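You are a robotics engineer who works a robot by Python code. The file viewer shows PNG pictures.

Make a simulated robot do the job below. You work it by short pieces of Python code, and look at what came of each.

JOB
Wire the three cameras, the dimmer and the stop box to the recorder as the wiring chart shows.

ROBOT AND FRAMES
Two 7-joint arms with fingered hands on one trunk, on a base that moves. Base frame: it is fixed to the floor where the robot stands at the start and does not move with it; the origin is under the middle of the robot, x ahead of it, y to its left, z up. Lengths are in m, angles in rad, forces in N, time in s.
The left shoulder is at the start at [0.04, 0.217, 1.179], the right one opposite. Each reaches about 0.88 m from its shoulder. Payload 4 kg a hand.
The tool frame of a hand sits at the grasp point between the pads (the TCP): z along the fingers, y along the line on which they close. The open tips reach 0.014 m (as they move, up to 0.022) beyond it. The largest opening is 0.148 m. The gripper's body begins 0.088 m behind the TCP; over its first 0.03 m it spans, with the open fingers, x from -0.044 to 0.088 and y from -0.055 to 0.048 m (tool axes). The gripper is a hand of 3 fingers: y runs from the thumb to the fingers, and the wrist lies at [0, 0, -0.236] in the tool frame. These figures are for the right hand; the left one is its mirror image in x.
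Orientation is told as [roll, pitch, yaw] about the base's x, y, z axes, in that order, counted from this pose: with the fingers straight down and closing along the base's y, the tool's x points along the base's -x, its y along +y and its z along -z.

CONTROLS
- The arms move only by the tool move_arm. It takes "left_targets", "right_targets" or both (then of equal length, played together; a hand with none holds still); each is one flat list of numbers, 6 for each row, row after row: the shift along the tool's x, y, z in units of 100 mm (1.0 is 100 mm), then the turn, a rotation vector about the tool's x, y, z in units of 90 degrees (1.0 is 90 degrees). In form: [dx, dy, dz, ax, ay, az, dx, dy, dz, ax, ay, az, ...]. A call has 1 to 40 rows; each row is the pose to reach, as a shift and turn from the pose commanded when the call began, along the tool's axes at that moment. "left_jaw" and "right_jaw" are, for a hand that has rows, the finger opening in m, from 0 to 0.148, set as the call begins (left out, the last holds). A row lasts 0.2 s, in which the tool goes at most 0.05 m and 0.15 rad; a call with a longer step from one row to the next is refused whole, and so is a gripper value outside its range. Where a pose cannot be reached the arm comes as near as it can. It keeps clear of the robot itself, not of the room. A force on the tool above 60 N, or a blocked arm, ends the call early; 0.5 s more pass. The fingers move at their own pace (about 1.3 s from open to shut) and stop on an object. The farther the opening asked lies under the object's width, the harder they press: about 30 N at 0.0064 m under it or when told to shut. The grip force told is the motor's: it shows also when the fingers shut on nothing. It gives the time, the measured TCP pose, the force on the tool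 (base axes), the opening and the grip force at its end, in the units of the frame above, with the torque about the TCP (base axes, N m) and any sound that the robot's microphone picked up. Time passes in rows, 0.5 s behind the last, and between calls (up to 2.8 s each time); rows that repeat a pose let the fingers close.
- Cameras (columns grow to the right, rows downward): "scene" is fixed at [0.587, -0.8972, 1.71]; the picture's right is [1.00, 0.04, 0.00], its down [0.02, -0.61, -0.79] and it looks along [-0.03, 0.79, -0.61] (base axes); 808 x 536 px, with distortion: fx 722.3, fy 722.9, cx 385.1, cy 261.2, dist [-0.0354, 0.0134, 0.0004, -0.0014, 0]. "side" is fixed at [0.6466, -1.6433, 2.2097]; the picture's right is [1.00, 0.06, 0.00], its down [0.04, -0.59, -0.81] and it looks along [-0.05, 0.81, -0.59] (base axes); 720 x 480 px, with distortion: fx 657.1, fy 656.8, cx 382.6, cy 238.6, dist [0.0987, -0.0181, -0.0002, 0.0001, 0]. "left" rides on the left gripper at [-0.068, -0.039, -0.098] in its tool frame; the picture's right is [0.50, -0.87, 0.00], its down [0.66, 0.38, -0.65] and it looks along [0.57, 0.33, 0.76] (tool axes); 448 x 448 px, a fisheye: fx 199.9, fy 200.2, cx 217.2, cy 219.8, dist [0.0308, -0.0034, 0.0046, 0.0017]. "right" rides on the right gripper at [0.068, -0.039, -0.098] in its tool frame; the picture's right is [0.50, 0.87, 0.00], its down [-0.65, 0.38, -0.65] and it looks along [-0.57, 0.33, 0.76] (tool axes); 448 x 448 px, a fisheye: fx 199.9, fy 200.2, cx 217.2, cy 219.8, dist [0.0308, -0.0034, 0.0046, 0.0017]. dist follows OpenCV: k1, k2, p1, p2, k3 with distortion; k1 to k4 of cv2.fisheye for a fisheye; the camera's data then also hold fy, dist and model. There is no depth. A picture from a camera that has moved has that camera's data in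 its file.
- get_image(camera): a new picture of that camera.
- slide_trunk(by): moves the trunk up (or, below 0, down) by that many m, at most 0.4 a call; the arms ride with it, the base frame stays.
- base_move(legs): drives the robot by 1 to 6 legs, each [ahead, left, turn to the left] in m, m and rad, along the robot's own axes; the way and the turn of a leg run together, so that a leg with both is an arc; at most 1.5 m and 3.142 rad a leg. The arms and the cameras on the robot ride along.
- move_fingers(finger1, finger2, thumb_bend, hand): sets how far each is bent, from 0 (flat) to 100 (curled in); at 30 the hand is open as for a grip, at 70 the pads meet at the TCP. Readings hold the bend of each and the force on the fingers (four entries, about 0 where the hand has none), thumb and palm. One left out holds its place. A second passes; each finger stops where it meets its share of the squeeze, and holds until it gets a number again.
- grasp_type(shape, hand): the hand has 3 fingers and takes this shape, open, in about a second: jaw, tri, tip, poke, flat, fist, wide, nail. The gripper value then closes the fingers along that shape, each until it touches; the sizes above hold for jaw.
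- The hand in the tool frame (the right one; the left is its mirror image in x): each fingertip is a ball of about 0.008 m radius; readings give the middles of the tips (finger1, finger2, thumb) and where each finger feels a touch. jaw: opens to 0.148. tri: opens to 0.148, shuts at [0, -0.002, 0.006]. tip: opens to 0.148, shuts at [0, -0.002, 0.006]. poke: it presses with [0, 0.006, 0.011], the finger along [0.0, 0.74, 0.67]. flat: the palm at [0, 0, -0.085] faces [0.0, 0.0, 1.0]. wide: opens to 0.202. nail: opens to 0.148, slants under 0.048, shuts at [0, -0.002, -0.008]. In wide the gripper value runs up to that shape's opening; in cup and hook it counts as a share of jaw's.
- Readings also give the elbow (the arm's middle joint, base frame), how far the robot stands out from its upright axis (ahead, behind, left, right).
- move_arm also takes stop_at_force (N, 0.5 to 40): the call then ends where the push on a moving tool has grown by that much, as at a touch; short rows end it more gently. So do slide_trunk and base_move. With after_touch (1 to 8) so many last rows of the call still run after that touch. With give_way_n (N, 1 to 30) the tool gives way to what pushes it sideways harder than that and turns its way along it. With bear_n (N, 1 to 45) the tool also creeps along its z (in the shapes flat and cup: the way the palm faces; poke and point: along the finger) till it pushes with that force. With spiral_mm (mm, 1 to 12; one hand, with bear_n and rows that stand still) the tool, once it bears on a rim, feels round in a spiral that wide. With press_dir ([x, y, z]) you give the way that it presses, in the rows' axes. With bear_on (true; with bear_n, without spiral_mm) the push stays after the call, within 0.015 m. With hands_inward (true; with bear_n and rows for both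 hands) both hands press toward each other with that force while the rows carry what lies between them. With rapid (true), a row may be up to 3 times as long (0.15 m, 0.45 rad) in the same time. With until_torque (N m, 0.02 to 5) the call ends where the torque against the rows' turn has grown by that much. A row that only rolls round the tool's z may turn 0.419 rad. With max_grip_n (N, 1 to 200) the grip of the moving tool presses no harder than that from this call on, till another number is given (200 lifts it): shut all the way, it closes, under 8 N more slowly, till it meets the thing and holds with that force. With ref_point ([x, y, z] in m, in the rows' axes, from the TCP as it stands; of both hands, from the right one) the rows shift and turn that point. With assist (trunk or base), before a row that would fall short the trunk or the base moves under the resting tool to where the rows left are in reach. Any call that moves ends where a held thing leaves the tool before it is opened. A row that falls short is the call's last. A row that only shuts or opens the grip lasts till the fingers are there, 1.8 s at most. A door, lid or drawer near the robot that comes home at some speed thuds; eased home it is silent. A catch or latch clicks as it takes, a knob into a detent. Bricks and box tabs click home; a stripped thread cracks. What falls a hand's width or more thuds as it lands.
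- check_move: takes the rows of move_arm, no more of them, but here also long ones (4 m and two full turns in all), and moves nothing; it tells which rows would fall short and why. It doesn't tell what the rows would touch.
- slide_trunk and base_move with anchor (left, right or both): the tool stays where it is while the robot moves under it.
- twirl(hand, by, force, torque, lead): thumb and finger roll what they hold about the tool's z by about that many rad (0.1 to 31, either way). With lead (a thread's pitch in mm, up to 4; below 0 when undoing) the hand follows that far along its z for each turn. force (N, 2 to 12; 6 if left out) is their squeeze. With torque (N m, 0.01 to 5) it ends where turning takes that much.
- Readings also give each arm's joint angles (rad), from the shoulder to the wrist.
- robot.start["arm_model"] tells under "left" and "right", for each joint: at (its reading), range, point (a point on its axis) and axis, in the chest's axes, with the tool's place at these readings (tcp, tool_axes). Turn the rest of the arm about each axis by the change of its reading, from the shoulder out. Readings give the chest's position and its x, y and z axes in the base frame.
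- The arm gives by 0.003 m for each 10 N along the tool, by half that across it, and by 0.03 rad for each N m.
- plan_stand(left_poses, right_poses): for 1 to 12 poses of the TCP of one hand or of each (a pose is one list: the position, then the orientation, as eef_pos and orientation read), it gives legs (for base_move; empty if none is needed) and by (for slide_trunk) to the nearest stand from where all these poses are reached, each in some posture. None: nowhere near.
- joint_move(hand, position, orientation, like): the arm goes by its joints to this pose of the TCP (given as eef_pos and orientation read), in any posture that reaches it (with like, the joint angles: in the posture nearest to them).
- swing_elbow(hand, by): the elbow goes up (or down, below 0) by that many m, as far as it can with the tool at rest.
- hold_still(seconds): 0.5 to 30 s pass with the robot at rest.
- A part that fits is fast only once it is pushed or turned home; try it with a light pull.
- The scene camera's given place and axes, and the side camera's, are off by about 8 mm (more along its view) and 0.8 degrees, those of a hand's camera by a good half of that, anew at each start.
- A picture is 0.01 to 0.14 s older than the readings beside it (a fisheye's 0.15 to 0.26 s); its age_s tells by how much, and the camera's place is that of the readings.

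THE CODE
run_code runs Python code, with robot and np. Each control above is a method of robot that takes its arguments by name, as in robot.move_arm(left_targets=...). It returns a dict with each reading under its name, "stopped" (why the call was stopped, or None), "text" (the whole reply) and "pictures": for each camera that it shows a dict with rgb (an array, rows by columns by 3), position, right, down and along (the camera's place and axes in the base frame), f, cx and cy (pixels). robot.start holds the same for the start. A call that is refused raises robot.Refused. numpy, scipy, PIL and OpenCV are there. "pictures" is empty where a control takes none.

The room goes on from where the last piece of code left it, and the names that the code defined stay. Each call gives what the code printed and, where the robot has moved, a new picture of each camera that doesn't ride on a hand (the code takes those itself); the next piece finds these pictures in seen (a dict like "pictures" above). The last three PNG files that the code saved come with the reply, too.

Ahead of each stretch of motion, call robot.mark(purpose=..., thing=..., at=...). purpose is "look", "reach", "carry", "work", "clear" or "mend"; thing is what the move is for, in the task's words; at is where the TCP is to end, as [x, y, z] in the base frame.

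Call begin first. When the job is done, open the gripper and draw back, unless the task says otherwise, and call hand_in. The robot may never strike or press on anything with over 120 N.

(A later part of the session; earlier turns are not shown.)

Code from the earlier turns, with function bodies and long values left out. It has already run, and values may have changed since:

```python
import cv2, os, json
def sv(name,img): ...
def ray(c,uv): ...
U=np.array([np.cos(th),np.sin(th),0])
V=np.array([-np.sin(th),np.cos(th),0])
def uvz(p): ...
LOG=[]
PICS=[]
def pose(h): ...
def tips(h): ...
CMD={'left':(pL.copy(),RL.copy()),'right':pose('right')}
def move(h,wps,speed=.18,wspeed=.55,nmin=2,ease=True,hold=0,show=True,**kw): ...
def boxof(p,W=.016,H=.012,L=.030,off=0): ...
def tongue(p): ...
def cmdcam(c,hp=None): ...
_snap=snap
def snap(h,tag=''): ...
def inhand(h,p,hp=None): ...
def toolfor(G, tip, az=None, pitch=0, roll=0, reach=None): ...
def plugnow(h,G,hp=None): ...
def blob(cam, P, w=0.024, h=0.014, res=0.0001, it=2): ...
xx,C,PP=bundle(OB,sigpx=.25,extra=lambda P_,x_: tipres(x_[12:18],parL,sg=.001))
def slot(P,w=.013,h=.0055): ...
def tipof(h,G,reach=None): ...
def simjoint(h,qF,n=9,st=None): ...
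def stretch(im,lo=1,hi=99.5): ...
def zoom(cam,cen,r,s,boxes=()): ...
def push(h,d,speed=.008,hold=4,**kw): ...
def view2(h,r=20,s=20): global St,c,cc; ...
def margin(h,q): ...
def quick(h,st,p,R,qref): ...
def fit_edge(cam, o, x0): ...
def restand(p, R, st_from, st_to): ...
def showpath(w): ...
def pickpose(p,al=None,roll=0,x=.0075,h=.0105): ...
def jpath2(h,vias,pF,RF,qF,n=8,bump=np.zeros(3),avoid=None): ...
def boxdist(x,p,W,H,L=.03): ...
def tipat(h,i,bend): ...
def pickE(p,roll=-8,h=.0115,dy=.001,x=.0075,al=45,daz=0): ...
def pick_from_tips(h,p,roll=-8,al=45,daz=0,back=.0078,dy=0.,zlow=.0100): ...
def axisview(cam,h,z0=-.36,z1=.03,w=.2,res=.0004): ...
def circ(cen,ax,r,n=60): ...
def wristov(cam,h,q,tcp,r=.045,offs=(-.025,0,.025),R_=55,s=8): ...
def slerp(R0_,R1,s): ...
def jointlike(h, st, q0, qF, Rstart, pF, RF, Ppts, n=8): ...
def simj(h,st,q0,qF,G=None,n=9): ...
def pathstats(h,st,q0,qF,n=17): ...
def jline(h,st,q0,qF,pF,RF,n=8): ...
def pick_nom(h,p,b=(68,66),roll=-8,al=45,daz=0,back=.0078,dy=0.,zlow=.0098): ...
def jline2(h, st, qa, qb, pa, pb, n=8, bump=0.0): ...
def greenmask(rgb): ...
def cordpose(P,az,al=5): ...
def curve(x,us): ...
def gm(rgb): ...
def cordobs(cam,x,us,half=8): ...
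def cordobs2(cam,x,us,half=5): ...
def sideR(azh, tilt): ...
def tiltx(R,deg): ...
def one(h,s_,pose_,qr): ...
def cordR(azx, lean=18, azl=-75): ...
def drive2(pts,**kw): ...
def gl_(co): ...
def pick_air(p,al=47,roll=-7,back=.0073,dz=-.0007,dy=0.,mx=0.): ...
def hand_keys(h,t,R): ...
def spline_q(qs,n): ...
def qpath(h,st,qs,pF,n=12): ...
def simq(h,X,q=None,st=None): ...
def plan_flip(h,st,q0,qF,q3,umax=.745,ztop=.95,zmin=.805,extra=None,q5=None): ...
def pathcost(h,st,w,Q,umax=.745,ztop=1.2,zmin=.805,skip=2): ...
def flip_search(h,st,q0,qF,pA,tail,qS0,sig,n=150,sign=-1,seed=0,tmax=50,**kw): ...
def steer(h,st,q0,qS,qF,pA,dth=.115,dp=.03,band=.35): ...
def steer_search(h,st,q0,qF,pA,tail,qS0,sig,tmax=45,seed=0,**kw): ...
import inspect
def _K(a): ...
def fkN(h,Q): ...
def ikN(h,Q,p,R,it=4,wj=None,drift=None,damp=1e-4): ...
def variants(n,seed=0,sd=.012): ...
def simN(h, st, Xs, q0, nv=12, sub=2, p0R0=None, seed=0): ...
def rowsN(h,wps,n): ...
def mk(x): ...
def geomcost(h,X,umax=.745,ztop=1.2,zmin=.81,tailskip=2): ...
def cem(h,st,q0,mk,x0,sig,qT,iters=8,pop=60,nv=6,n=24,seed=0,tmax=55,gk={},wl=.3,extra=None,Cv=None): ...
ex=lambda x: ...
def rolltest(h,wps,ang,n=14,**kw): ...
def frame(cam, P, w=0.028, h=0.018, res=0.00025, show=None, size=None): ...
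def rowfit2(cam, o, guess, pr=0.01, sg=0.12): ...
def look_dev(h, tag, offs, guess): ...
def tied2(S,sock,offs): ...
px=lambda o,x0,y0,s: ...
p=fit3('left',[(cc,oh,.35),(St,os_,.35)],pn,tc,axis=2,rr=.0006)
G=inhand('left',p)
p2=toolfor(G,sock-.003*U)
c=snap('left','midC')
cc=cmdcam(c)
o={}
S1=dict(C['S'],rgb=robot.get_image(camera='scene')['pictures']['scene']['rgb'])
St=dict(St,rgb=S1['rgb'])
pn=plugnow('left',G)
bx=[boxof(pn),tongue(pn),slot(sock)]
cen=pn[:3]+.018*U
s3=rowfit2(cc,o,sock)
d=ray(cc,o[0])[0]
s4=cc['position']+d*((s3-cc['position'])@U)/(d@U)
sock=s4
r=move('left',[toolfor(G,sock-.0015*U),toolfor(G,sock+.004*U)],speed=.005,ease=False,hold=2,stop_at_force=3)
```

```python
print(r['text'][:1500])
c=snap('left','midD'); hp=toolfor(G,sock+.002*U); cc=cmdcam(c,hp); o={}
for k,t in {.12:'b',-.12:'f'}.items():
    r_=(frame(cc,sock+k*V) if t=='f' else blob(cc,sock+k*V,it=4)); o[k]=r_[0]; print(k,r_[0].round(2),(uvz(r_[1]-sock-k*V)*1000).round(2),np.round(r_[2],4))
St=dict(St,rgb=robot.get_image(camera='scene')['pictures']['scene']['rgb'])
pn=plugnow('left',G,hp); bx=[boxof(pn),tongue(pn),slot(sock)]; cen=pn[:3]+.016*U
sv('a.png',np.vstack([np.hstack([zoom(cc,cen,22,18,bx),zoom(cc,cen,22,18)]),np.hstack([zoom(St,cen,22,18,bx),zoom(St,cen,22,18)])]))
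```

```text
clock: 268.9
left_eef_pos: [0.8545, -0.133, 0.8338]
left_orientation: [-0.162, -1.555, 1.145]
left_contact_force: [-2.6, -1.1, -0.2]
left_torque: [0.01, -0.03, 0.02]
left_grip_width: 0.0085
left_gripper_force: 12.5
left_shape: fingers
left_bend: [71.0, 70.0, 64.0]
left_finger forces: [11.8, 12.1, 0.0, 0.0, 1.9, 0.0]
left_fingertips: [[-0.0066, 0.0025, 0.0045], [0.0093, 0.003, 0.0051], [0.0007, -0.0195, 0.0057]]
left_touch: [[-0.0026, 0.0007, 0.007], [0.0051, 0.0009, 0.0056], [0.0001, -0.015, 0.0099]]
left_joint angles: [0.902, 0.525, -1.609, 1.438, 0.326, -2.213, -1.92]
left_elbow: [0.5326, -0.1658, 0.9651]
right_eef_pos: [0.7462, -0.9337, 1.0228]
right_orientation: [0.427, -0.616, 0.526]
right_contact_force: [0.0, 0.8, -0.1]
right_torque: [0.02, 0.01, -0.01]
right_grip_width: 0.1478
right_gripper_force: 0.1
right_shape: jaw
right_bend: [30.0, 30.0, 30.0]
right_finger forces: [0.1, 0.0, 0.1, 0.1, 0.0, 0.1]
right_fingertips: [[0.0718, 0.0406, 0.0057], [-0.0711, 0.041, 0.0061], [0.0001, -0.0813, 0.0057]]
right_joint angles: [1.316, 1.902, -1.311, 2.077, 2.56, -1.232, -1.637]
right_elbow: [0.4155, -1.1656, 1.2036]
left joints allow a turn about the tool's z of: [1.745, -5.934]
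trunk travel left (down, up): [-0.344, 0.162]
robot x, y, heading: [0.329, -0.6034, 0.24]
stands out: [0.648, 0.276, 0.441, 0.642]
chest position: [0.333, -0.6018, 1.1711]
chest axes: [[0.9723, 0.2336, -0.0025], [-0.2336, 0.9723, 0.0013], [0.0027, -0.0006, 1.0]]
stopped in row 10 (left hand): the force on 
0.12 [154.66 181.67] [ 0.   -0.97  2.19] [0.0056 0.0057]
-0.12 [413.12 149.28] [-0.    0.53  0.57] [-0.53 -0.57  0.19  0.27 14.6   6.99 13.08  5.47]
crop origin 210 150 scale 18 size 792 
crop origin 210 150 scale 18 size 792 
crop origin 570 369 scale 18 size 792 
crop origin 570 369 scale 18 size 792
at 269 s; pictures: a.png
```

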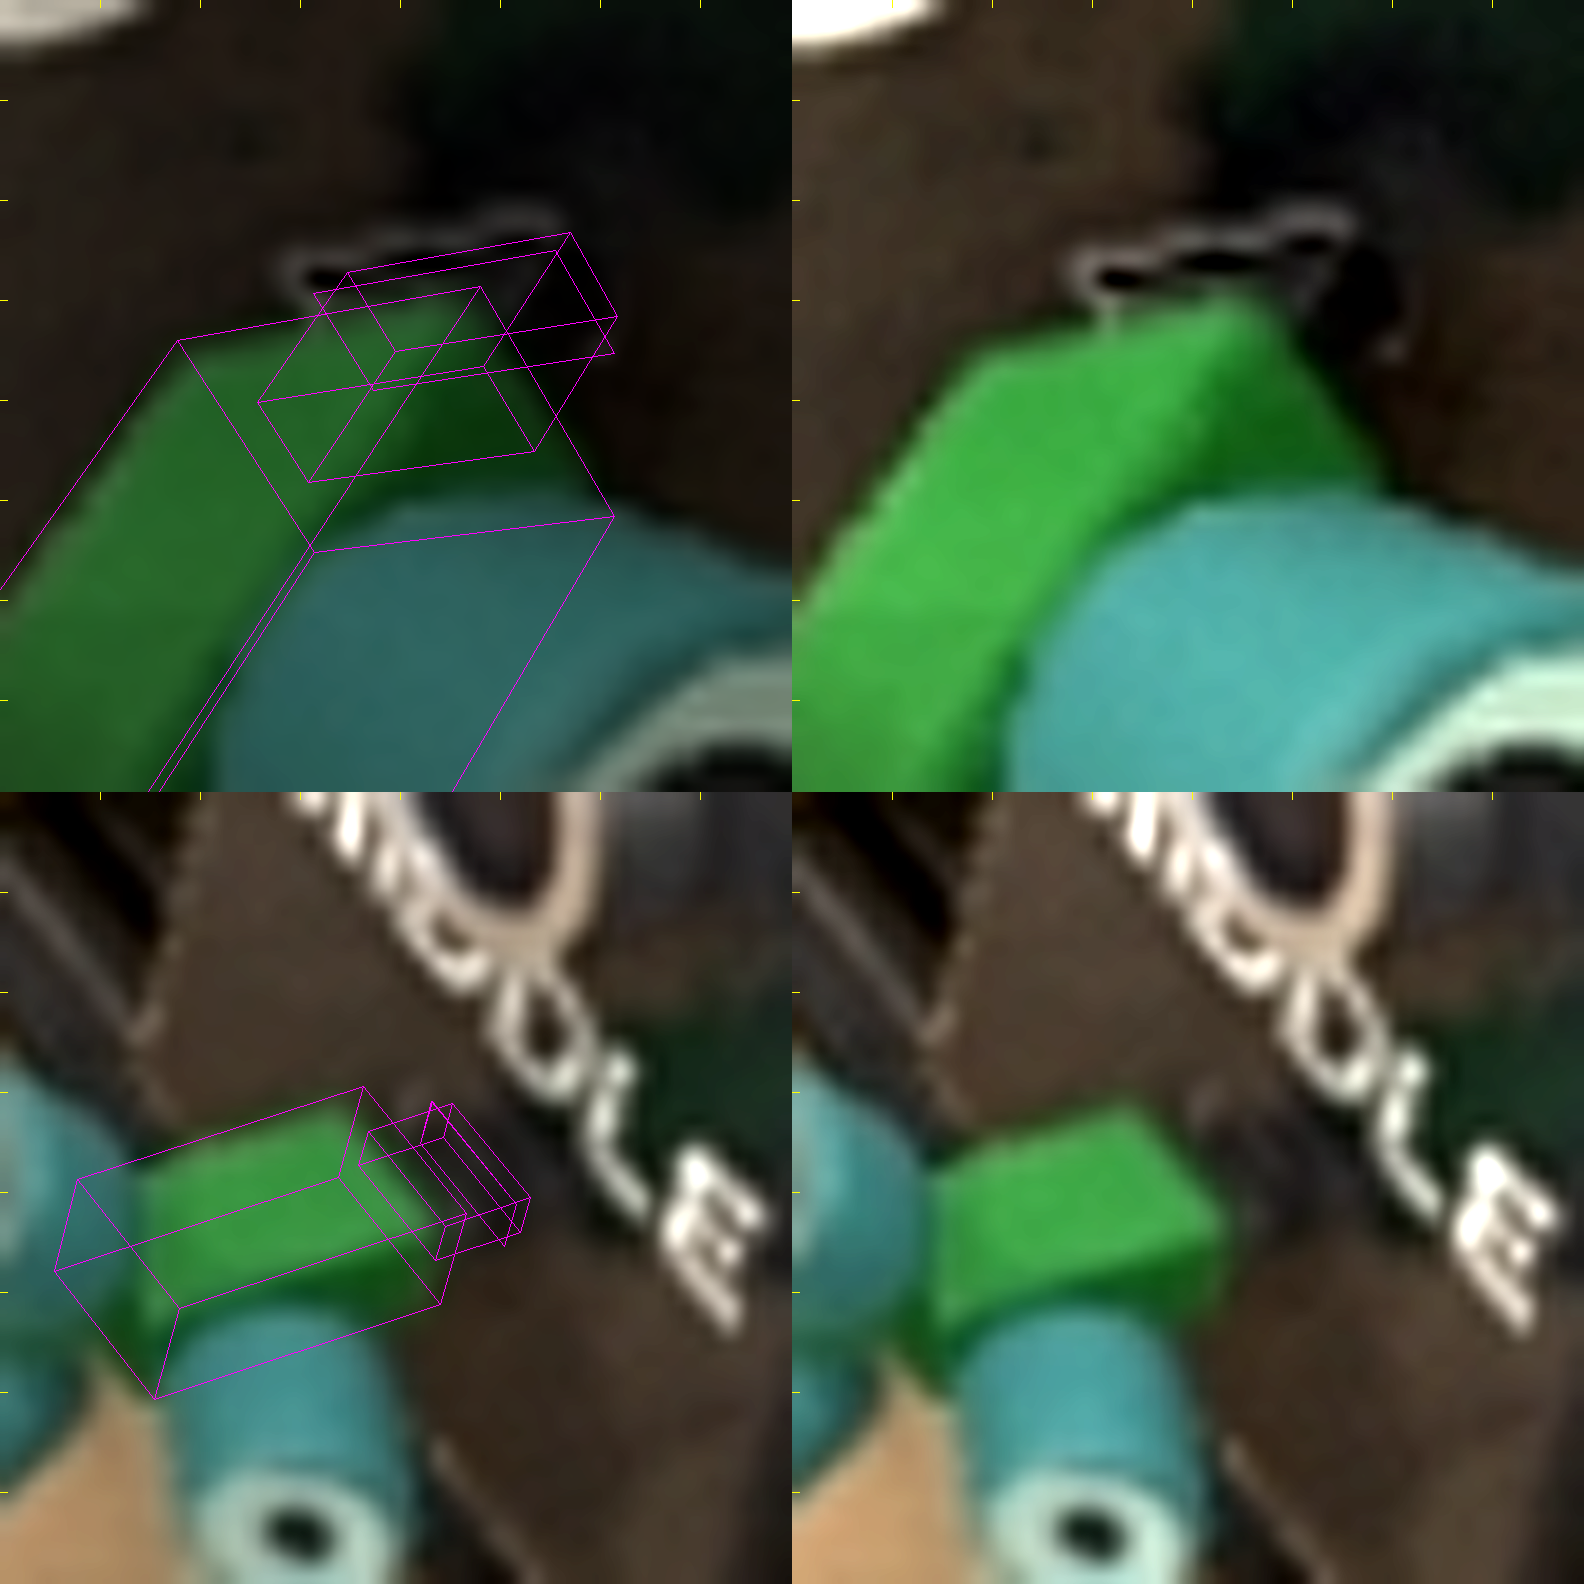

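```python
CMD['left']=hp
r=push('left',(-2.2,.9,1.1),speed=.006,hold=3)
```

```text
t 270.3 left uvz [ 0.7289 -0.4618  0.8358] F [ 0.4 -0.1 -0.8] w 0.0085 gf 13.1 q [ 0.9   0.53 -1.6   1.46  0.33 -2.22 -1.92]
  rows 6 err mm [ 0.8  1.2 -1.3] rot [-0.004 -0.002  0.001]
bend [71.0, 70.0, 64.0] rho [0.0071 0.0098 0.0195] z [0.0045 0.0051 0.0057] ff [11.7, 12.3, 0.0, 0.0, 1.5, 0.0] w 0.0085 gf 13.1 {'left_touch': [[-0.002, 0.0007, 0.0057], [0.0039, 0.0013, 0.0049], [-0.0002, -0.0143, 0.0101]]}
torque [ 0.009 -0.004 -0.04 ] [[-0.0066, 0.0025, 0.0045], [0.0093, 0.003, 0.0051], [0.0007, -0.0195, 0.0057]]
at 270 s; pictures: scene, side
```

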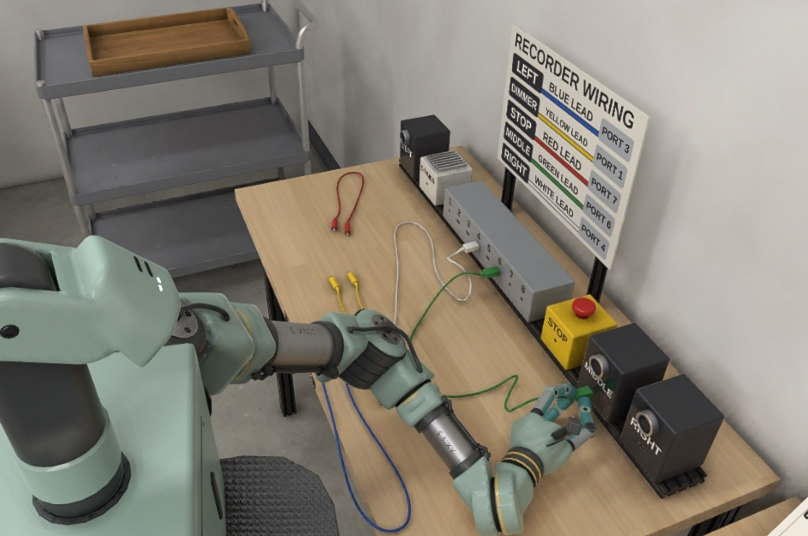

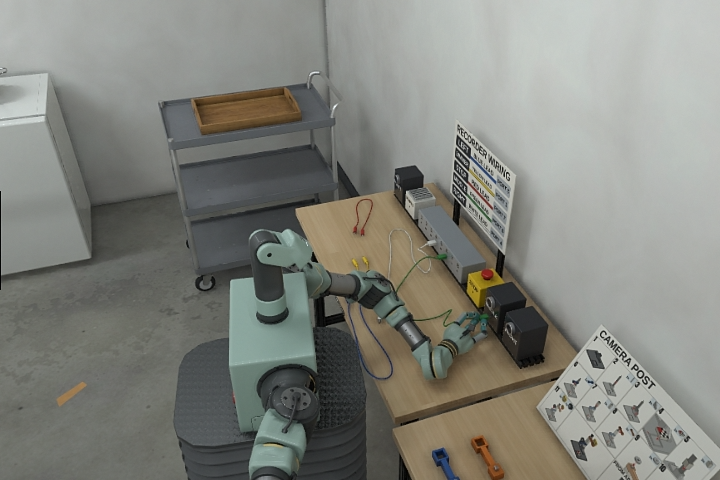

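```python
def relook(h,tag,offs,r=22,s=18):
    global c,cc,St,pn,o
    c=snap(h,tag); cc=cmdcam(c); o={}
    for k,t in offs.items():
        r_=(frame(cc,sock+k*V) if t=='f' else blob(cc,sock+k*V,it=4)); o[k]=r_[0]; print(k,r_[0].round(2),(uvz(r_[1]-sock-k*V)*1000).round(2),np.round(r_[2],4))
    St=dict(St,rgb=robot.get_image(camera='scene')['pictures']['scene']['rgb'])
    pn=plugnow(h,G); bx=[boxof(pn),tongue(pn),slot(sock)]; cen=pn[:3]+.016*U
    g=lambda im:(255*(im/255.)**.65).astype(np.uint8)
    sv('a.png',np.vstack([np.hstack([g(zoom(cc,cen,r,s,bx)),g(zoom(cc,cen,r,s))]),np.hstack([g(zoom(St,cen,r,s,bx)),g(zoom(St,cen,r,s))])]))
    print('tip-sock (commanded)',(uvz(tipof(h,G)-sock)*1000).round(1))
relook('left','midE',{.12:'b',-.12:'f'})
```

```text
0.12 [156.95 181.36] [-0.   -0.85  1.59] [0.0058 0.0058]
-0.12 [414.49 150.01] [ 0.    0.04 -0.22] [-0.04  0.22 -0.24  0.22 14.65  7.07 13.04  5.49]
crop origin 210 150 scale 18 size 792 
crop origin 210 150 scale 18 size 792 
crop origin 569 368 scale 18 size 792 
crop origin 569 368 scale 18 size 792 
tip-sock (commanded) [-0.2  0.9  1.1]
at 270 s; pictures: a.png
```

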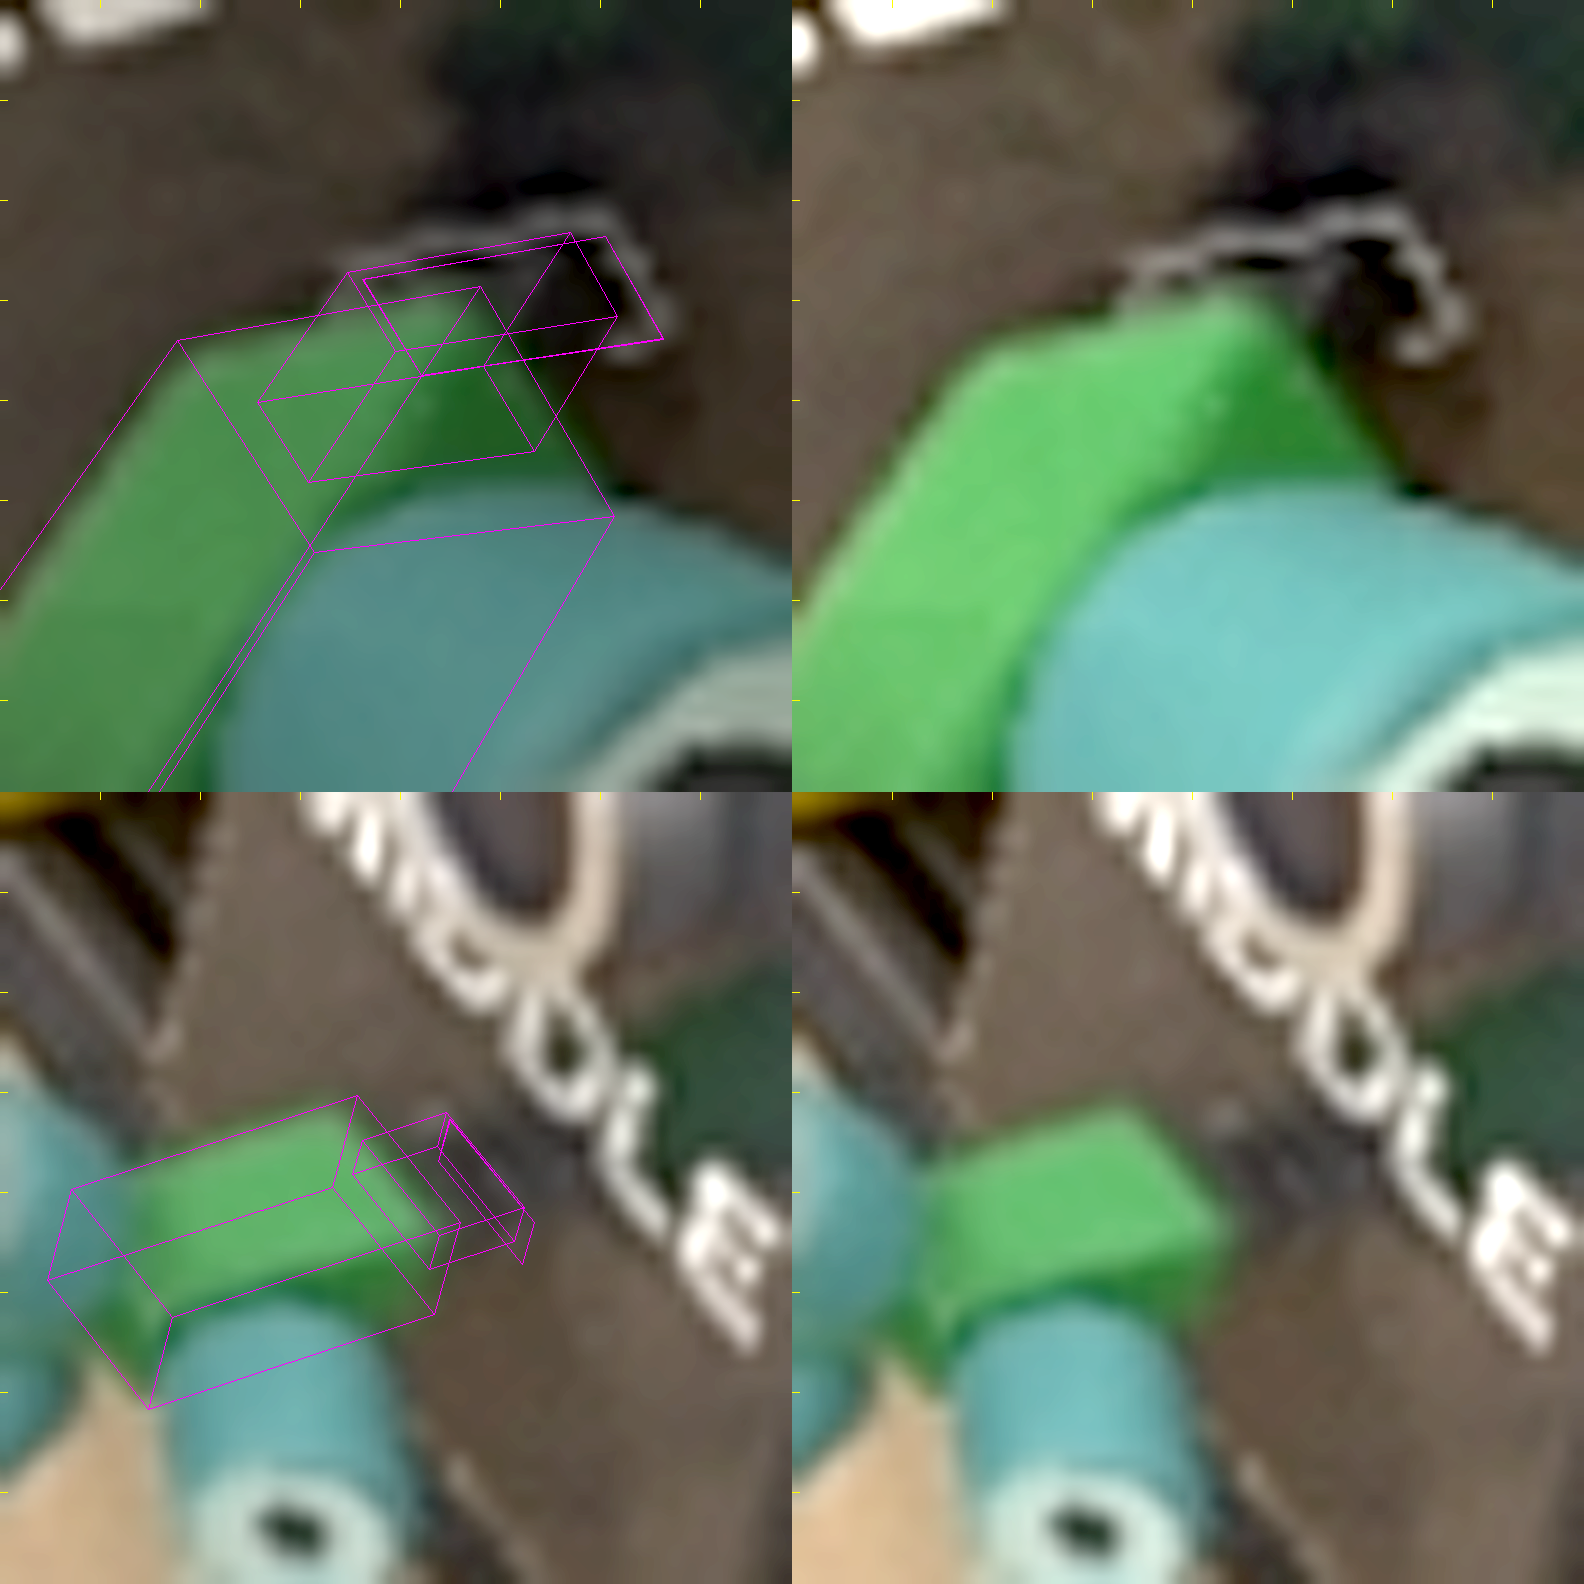

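```python
hp0=CMD['left']
r=push('left',(5,0,.1),speed=.005,hold=2,stop_at_force=3)
print('tip-sock measured',(uvz(pose('left')[0]-hp0[0])*1000).round(1))
```

```text
t 272.1 left uvz [ 0.7309 -0.4632  0.8357] F [-1.6  0.5  0.2] w 0.0089 gf 13.2 q [ 0.9   0.53 -1.61  1.44  0.33 -2.21 -1.92]
STOPPED: stopped in row 6 (left hand): the force on the tool changed by as much as was asked; the commanded pose now lies on the row's line, as far along as the tool got
  rows 8 err mm [-2.2 -0.1 -1.5] rot [-0.005 -0.001 -0.001]
bend [71.0, 69.0, 64.0] rho [0.0085 0.0099 0.0195] z [0.0037 0.0059 0.0057] ff [12.1, 13.0, 0.0, 0.0, 0.8, 0.1] w 0.0089 gf 13.2 {'left_touch': [[-0.002, 0.002, 0.0061], [0.0047, 0.0016, 0.006], [0.0003, -0.0141, 0.0104]]}
torque [0.017 0.014 0.02 ] [[-0.0076, 0.0037, 0.0037], [0.0092, 0.0037, 0.0059], [0.0007, -0.0195, 0.0057]]
tip-sock measured [ 2.8 -0.1 -1.4]
at 272 s; pictures: scene, side
```

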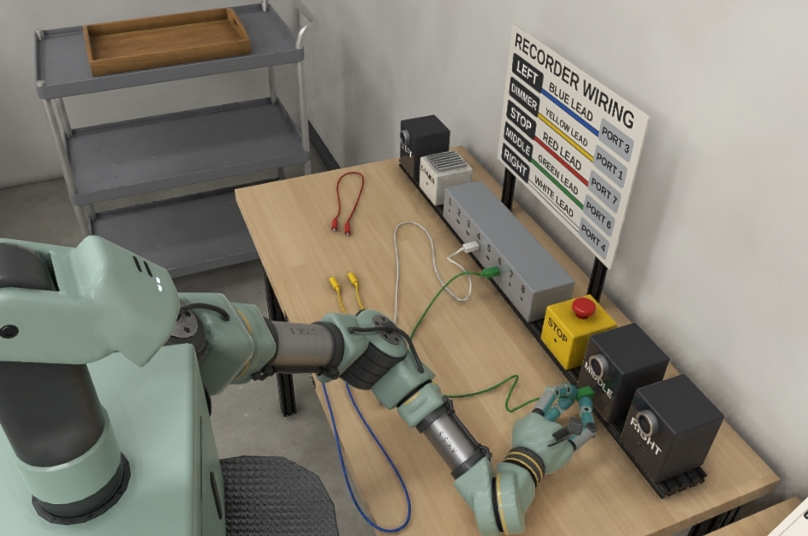

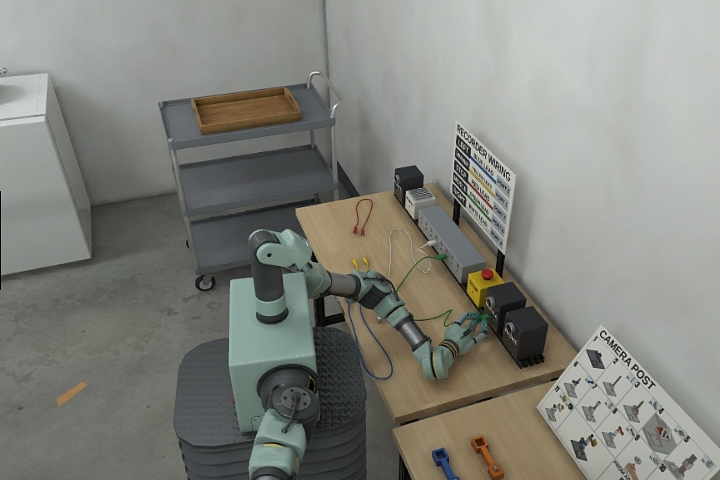

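```python
if r['stopped']: CMD['left']=(hp0[0]+U*((pose('left')[0]-hp0[0])@U),hp0[1])
relook('left','midF',{.12:'b',-.12:'f'})
```

```text
0.12 [155.18 182.04] [-0.   -1.72  3.  ] [0.0055 0.0058]
-0.12 [415.13 150.63] [-0.   0.4  1.2] [-0.4  -1.2   0.19  0.29 14.59  7.08 13.06  5.48]
crop origin 210 150 scale 18 size 792 
crop origin 210 150 scale 18 size 792 
crop origin 570 368 scale 18 size 792 
crop origin 570 368 scale 18 size 792 
tip-sock (commanded) [2.6 0.9 1.1]
at 272 s; pictures: a.png
```

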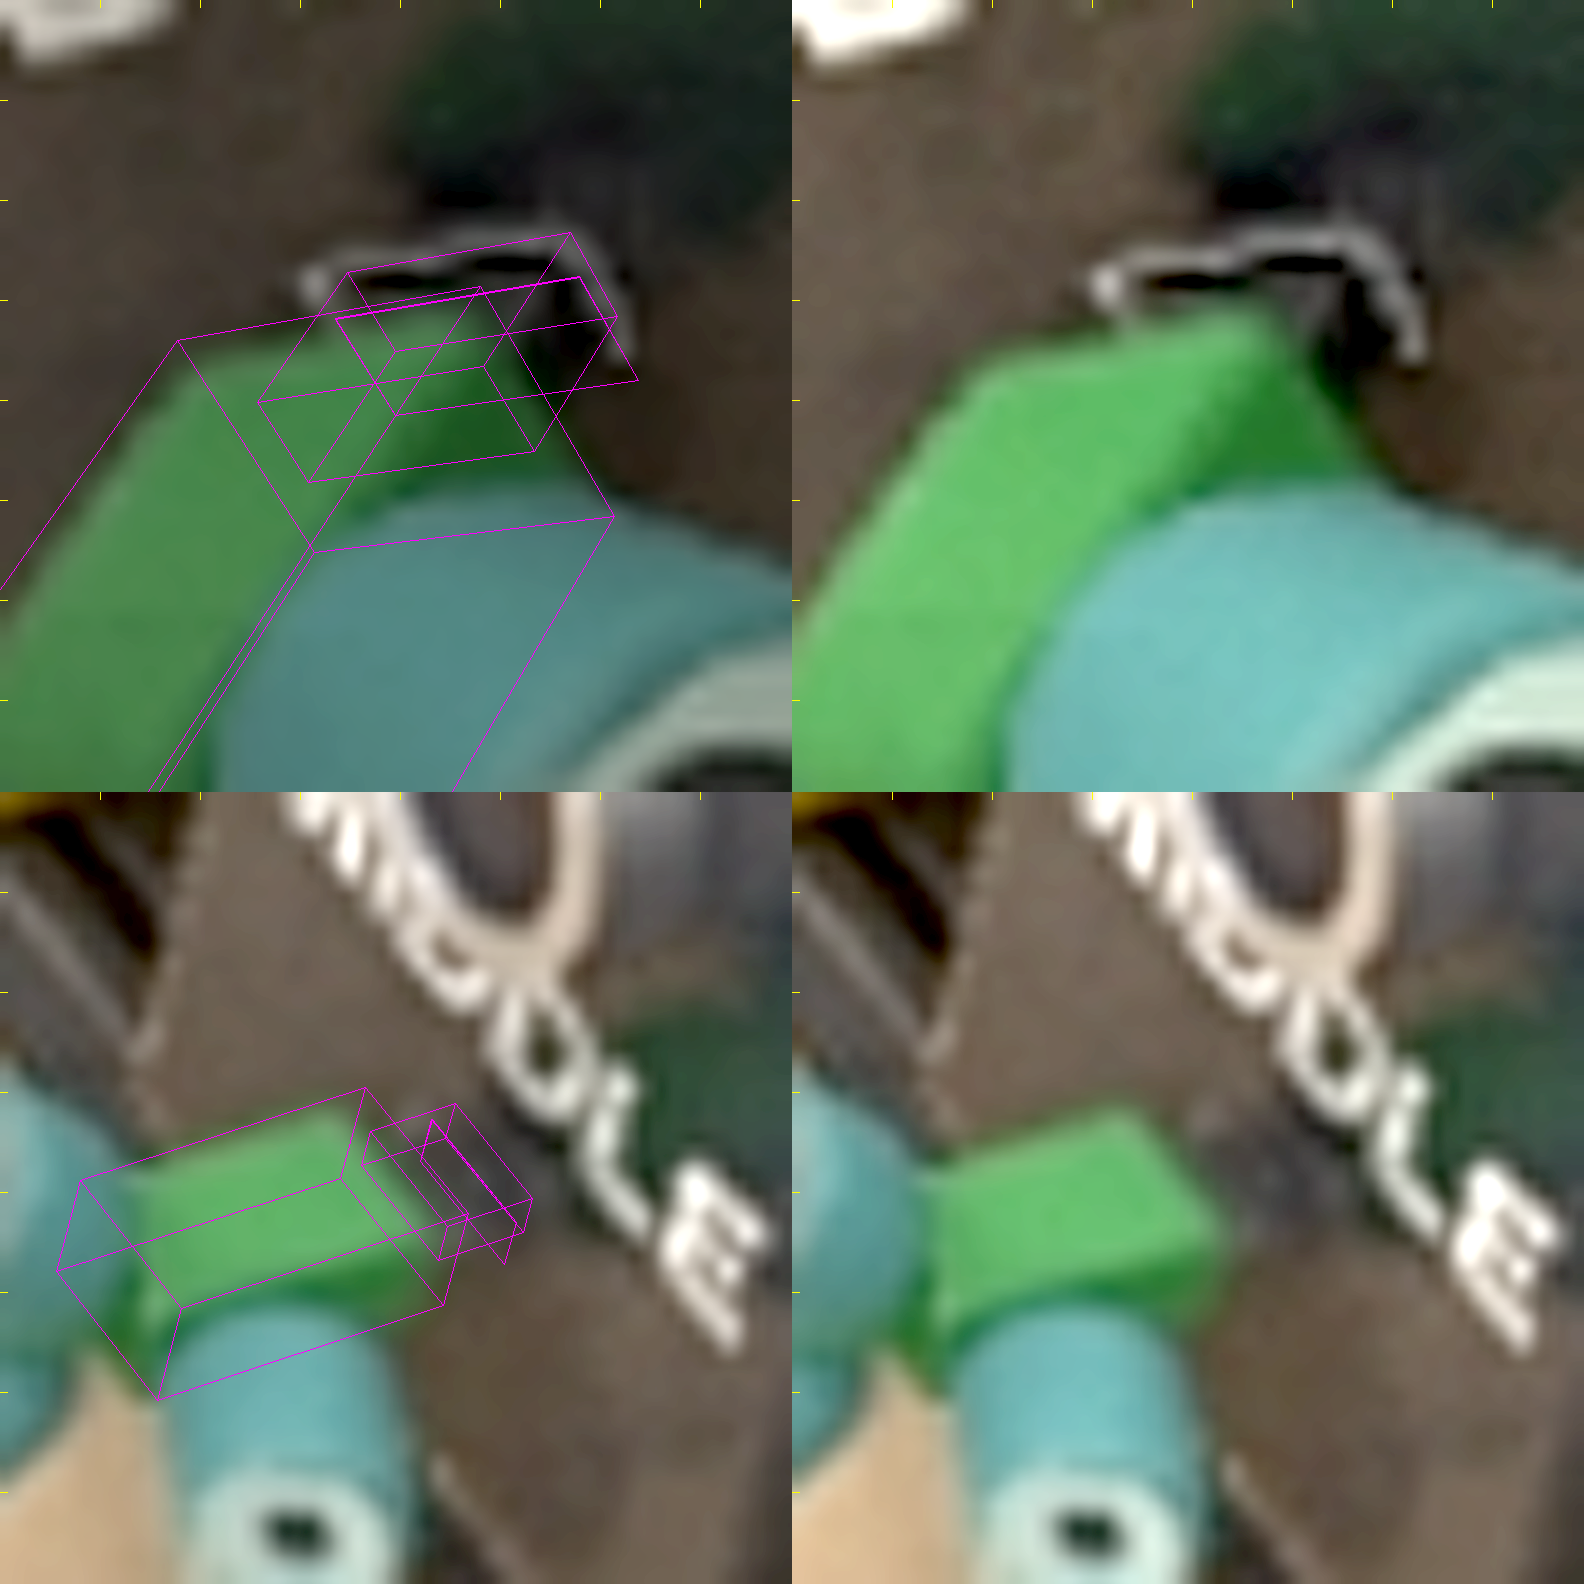

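```python
for i,l in enumerate(LOG):
    if 'left_eef_pos' in l:
        p_=uvz(np.array(l['left_eef_pos']))
        if p_[0]>.70 and p_[2]<.86: print(i,l['clock'],p_,'F',uvz(l['left_contact_force']).round(1),'ff',l['left_finger forces'],'stop' if l.get('stopped') else '',np.round(l['left_fingertips'],4)[:2].tolist())
print([(i,c_.get('tag')) for i,c_ in enumerate(PICS)][-60:])
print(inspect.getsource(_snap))
```

```text
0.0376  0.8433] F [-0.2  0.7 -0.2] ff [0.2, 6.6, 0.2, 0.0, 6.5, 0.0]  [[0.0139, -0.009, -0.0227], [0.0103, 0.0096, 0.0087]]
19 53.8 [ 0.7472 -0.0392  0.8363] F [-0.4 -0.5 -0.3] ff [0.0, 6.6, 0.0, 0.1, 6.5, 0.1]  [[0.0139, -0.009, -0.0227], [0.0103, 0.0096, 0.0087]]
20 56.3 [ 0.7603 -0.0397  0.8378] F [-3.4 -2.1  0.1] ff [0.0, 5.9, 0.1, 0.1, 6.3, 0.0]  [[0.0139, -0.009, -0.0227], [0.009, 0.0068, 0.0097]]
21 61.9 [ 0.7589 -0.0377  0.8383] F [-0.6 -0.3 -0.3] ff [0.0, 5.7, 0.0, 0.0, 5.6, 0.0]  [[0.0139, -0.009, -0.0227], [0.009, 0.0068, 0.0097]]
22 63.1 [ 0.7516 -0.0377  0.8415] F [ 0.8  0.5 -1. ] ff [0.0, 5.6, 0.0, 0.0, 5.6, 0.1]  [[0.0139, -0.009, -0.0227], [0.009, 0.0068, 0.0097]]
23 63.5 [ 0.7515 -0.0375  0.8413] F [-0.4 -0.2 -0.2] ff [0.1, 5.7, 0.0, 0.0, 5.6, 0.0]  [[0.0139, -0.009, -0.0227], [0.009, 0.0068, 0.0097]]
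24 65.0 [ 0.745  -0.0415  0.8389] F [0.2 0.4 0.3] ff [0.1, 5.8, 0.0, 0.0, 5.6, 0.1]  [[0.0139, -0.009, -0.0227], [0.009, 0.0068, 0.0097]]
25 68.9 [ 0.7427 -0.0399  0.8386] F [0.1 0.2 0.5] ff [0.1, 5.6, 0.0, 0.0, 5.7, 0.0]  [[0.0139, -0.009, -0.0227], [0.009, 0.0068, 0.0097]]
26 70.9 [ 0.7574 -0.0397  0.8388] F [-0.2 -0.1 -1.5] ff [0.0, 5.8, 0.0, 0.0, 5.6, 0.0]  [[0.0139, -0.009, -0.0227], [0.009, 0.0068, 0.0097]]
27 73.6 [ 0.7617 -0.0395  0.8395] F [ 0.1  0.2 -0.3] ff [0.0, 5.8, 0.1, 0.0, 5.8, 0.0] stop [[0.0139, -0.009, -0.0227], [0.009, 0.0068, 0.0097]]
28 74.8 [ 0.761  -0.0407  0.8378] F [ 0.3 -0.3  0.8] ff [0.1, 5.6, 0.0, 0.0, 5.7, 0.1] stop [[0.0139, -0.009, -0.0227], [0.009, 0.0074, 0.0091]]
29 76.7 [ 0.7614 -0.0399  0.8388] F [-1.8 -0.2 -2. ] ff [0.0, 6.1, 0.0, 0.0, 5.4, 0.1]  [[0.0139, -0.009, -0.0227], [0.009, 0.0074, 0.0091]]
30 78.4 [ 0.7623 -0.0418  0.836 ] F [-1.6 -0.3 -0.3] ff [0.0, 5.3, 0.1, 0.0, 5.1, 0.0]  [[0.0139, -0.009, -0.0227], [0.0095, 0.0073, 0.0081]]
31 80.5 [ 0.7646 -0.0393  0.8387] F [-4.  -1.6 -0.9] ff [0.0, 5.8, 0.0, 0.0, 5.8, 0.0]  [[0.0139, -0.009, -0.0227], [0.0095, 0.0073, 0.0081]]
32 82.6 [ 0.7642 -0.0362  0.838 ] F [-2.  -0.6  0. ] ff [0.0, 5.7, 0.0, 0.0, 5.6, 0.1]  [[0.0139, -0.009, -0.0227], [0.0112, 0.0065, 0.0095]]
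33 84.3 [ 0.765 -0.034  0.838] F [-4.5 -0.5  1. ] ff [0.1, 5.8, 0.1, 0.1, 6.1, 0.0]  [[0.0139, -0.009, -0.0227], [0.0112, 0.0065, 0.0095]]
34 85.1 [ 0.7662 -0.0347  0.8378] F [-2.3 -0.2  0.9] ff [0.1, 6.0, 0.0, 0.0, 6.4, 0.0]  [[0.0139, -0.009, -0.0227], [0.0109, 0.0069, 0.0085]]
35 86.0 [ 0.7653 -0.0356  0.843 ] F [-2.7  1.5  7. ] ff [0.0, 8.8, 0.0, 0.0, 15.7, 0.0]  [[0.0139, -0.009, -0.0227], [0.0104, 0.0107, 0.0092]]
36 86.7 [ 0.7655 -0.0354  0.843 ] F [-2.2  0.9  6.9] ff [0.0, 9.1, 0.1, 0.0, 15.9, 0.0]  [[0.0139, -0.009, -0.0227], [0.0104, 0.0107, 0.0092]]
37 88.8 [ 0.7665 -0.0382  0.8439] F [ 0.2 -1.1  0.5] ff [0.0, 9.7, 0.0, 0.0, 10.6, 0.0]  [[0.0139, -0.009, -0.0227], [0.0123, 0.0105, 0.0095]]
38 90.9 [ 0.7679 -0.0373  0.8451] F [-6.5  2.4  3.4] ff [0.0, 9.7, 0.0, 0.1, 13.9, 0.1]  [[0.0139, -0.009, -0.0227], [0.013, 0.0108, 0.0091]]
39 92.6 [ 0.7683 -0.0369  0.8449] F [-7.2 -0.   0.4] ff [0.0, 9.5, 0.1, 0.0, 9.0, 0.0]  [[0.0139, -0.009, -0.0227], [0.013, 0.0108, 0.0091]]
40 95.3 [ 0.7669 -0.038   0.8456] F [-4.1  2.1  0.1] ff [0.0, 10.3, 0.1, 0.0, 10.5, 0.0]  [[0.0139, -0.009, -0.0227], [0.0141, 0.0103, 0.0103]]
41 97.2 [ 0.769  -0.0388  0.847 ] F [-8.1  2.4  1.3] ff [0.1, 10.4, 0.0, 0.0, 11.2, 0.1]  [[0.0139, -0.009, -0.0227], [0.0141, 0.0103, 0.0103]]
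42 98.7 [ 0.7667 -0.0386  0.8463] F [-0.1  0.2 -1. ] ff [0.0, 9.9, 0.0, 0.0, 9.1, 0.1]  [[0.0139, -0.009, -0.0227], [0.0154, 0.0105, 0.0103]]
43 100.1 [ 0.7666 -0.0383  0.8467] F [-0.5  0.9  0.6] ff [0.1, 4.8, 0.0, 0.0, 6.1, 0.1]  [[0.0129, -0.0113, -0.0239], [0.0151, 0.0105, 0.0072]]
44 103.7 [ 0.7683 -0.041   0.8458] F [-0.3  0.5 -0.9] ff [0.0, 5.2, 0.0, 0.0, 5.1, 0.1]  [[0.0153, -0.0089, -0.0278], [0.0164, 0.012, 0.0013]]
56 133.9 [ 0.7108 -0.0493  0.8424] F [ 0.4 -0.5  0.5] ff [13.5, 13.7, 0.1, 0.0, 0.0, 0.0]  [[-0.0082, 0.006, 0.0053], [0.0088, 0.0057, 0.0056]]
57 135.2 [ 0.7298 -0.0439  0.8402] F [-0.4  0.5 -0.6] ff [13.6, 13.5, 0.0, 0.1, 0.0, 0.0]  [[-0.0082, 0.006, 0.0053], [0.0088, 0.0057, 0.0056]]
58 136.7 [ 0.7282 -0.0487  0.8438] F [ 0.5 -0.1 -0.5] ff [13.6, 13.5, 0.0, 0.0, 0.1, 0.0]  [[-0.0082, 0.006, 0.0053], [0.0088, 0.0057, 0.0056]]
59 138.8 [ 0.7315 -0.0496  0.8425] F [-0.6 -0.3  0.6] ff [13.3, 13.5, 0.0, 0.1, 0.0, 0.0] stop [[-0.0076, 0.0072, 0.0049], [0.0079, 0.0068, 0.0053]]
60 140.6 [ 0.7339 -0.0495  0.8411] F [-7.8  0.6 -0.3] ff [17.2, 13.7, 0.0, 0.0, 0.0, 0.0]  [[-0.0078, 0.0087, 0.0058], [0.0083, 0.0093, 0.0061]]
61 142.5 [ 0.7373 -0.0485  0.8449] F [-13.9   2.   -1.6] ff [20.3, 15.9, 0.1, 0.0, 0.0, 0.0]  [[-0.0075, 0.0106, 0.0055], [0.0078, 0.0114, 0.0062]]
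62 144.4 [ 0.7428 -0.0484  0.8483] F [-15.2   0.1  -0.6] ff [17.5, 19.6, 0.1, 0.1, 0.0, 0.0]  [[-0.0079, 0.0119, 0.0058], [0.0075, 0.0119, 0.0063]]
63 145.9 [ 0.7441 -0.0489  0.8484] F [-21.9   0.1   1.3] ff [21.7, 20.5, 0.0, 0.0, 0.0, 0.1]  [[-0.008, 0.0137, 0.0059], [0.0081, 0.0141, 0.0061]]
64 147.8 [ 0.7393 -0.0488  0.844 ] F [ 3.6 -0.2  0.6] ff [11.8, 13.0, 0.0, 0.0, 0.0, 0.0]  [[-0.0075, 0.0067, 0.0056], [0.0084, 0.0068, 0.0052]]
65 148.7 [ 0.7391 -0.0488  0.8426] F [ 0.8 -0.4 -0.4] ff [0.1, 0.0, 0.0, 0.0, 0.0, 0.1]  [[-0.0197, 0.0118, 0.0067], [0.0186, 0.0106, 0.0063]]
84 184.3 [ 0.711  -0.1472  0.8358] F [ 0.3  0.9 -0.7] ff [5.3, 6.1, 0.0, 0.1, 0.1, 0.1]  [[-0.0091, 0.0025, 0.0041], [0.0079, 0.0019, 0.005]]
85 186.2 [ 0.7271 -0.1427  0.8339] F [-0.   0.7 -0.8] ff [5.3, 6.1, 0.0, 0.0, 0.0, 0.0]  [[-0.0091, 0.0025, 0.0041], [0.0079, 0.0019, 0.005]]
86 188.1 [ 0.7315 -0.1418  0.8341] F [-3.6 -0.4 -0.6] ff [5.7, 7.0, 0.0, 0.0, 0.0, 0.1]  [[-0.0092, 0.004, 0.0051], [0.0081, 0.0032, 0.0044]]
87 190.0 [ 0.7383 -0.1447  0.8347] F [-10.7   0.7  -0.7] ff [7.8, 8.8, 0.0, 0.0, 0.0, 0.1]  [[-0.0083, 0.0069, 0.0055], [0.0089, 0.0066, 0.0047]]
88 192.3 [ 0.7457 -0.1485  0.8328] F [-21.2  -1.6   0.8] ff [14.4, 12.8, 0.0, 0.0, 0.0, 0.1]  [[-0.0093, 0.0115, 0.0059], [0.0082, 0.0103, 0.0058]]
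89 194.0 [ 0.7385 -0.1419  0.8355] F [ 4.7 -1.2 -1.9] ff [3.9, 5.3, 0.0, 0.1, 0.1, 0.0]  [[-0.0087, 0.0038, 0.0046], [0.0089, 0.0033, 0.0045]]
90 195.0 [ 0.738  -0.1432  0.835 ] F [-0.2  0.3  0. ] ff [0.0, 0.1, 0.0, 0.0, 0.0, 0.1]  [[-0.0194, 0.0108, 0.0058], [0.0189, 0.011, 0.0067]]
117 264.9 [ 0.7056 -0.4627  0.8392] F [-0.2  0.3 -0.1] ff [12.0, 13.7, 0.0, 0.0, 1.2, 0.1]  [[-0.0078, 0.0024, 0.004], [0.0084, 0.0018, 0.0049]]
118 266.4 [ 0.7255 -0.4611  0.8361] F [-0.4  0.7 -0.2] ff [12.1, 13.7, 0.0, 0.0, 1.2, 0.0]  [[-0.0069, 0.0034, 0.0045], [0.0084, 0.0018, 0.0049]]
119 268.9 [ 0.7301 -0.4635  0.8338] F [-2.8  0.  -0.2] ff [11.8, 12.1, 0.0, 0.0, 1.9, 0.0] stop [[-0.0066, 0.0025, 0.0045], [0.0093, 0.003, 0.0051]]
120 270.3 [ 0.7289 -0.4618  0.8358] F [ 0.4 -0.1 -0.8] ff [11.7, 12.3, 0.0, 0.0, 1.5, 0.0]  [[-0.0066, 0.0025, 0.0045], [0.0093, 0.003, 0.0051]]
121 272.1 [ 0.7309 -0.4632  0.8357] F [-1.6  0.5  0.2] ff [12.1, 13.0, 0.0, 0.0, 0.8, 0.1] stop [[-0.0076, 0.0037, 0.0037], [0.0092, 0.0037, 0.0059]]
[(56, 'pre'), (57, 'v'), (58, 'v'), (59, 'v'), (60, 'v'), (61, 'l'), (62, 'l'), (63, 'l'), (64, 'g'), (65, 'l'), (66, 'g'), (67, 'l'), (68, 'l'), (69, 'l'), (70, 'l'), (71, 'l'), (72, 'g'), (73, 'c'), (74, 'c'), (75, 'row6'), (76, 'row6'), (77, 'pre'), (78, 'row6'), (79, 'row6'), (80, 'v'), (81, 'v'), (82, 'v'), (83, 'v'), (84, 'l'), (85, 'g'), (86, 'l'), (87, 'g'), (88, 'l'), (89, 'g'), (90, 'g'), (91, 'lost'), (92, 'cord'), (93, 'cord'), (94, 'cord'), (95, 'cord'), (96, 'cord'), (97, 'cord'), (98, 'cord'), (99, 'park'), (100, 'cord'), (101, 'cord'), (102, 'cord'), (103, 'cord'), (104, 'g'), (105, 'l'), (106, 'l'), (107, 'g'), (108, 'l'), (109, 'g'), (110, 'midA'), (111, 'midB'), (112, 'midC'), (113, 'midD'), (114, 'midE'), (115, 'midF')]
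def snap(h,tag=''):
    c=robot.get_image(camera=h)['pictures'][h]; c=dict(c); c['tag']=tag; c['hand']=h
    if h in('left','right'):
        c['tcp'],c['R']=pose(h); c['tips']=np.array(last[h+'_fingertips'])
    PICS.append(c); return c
at 272 s; pictures: none, as the robot has not moved
```

```python
def cr(c,x0=205,y0=145,n=48,s=11):
    im=cv2.resize(c['rgb'][y0:y0+n,x0:x0+n],None,fx=s,fy=s,interpolation=cv2.INTER_CUBIC); return (255*(stretch(im)/255.)**.7).astype(np.uint8)
sv('a.png',np.vstack([np.hstack([cr(PICS[i]) for i in(79,80,81)]),np.hstack([cr(PICS[i]) for i in(113,114,115)])]))
```

```text
at 272 s; pictures: a.png
```

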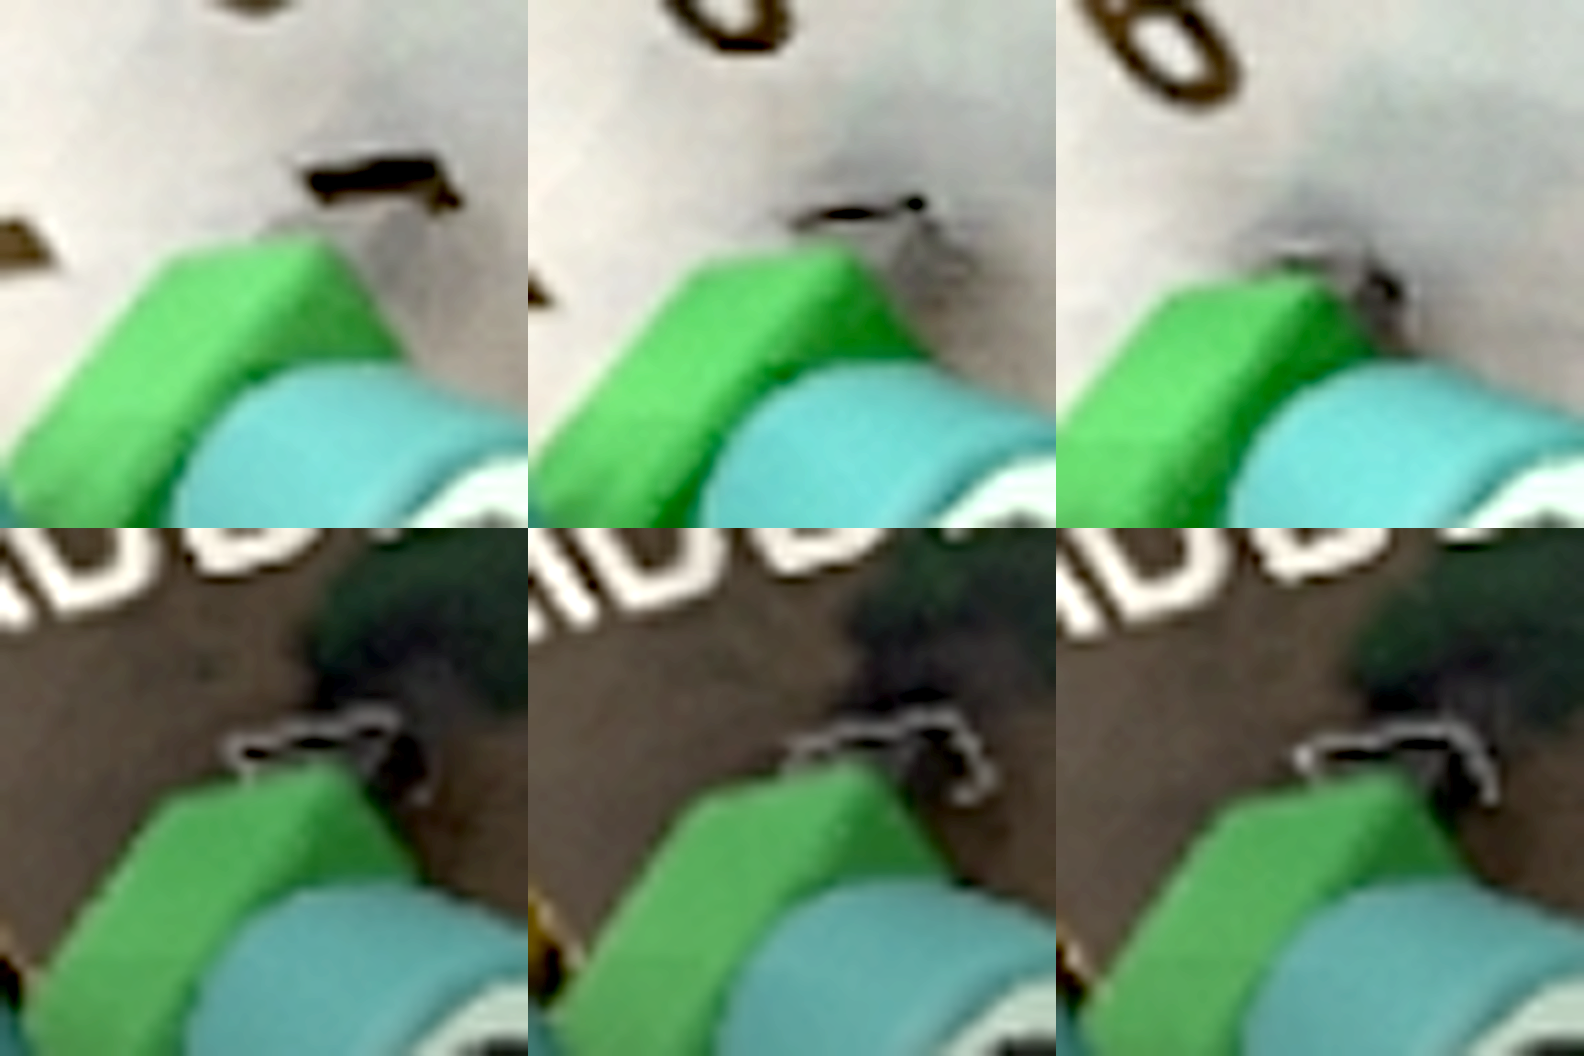

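```python
r=push('left',(7,-1.9,.5))
```

```text
t 274.2 left uvz [ 0.7353 -0.464   0.8348] F [-8.3  1.2  0.2] w 0.0091 gf 12.2 q [ 0.91  0.52 -1.61  1.42  0.33 -2.19 -1.93]
  rows 9 err mm [-2.6  0.9 -2.8] rot [-0.004 -0.     0.004]
bend [70.0, 70.0, 64.0] rho [0.0086 0.0089 0.0195] z [0.0055 0.0054 0.0057] ff [11.8, 13.1, 0.0, 0.0, 1.1, 0.0] w 0.0091 gf 12.2 {'left_touch': [[-0.0051, 0.0019, 0.0103], [0.005, 0.0019, 0.0097], [-0.0004, -0.0136, 0.0091]]}
torque [0.016 0.037 0.08 ] [[-0.0079, 0.0035, 0.0055], [0.0078, 0.0042, 0.0054], [0.0007, -0.0195, 0.0057]]
at 274 s; pictures: scene, side
```

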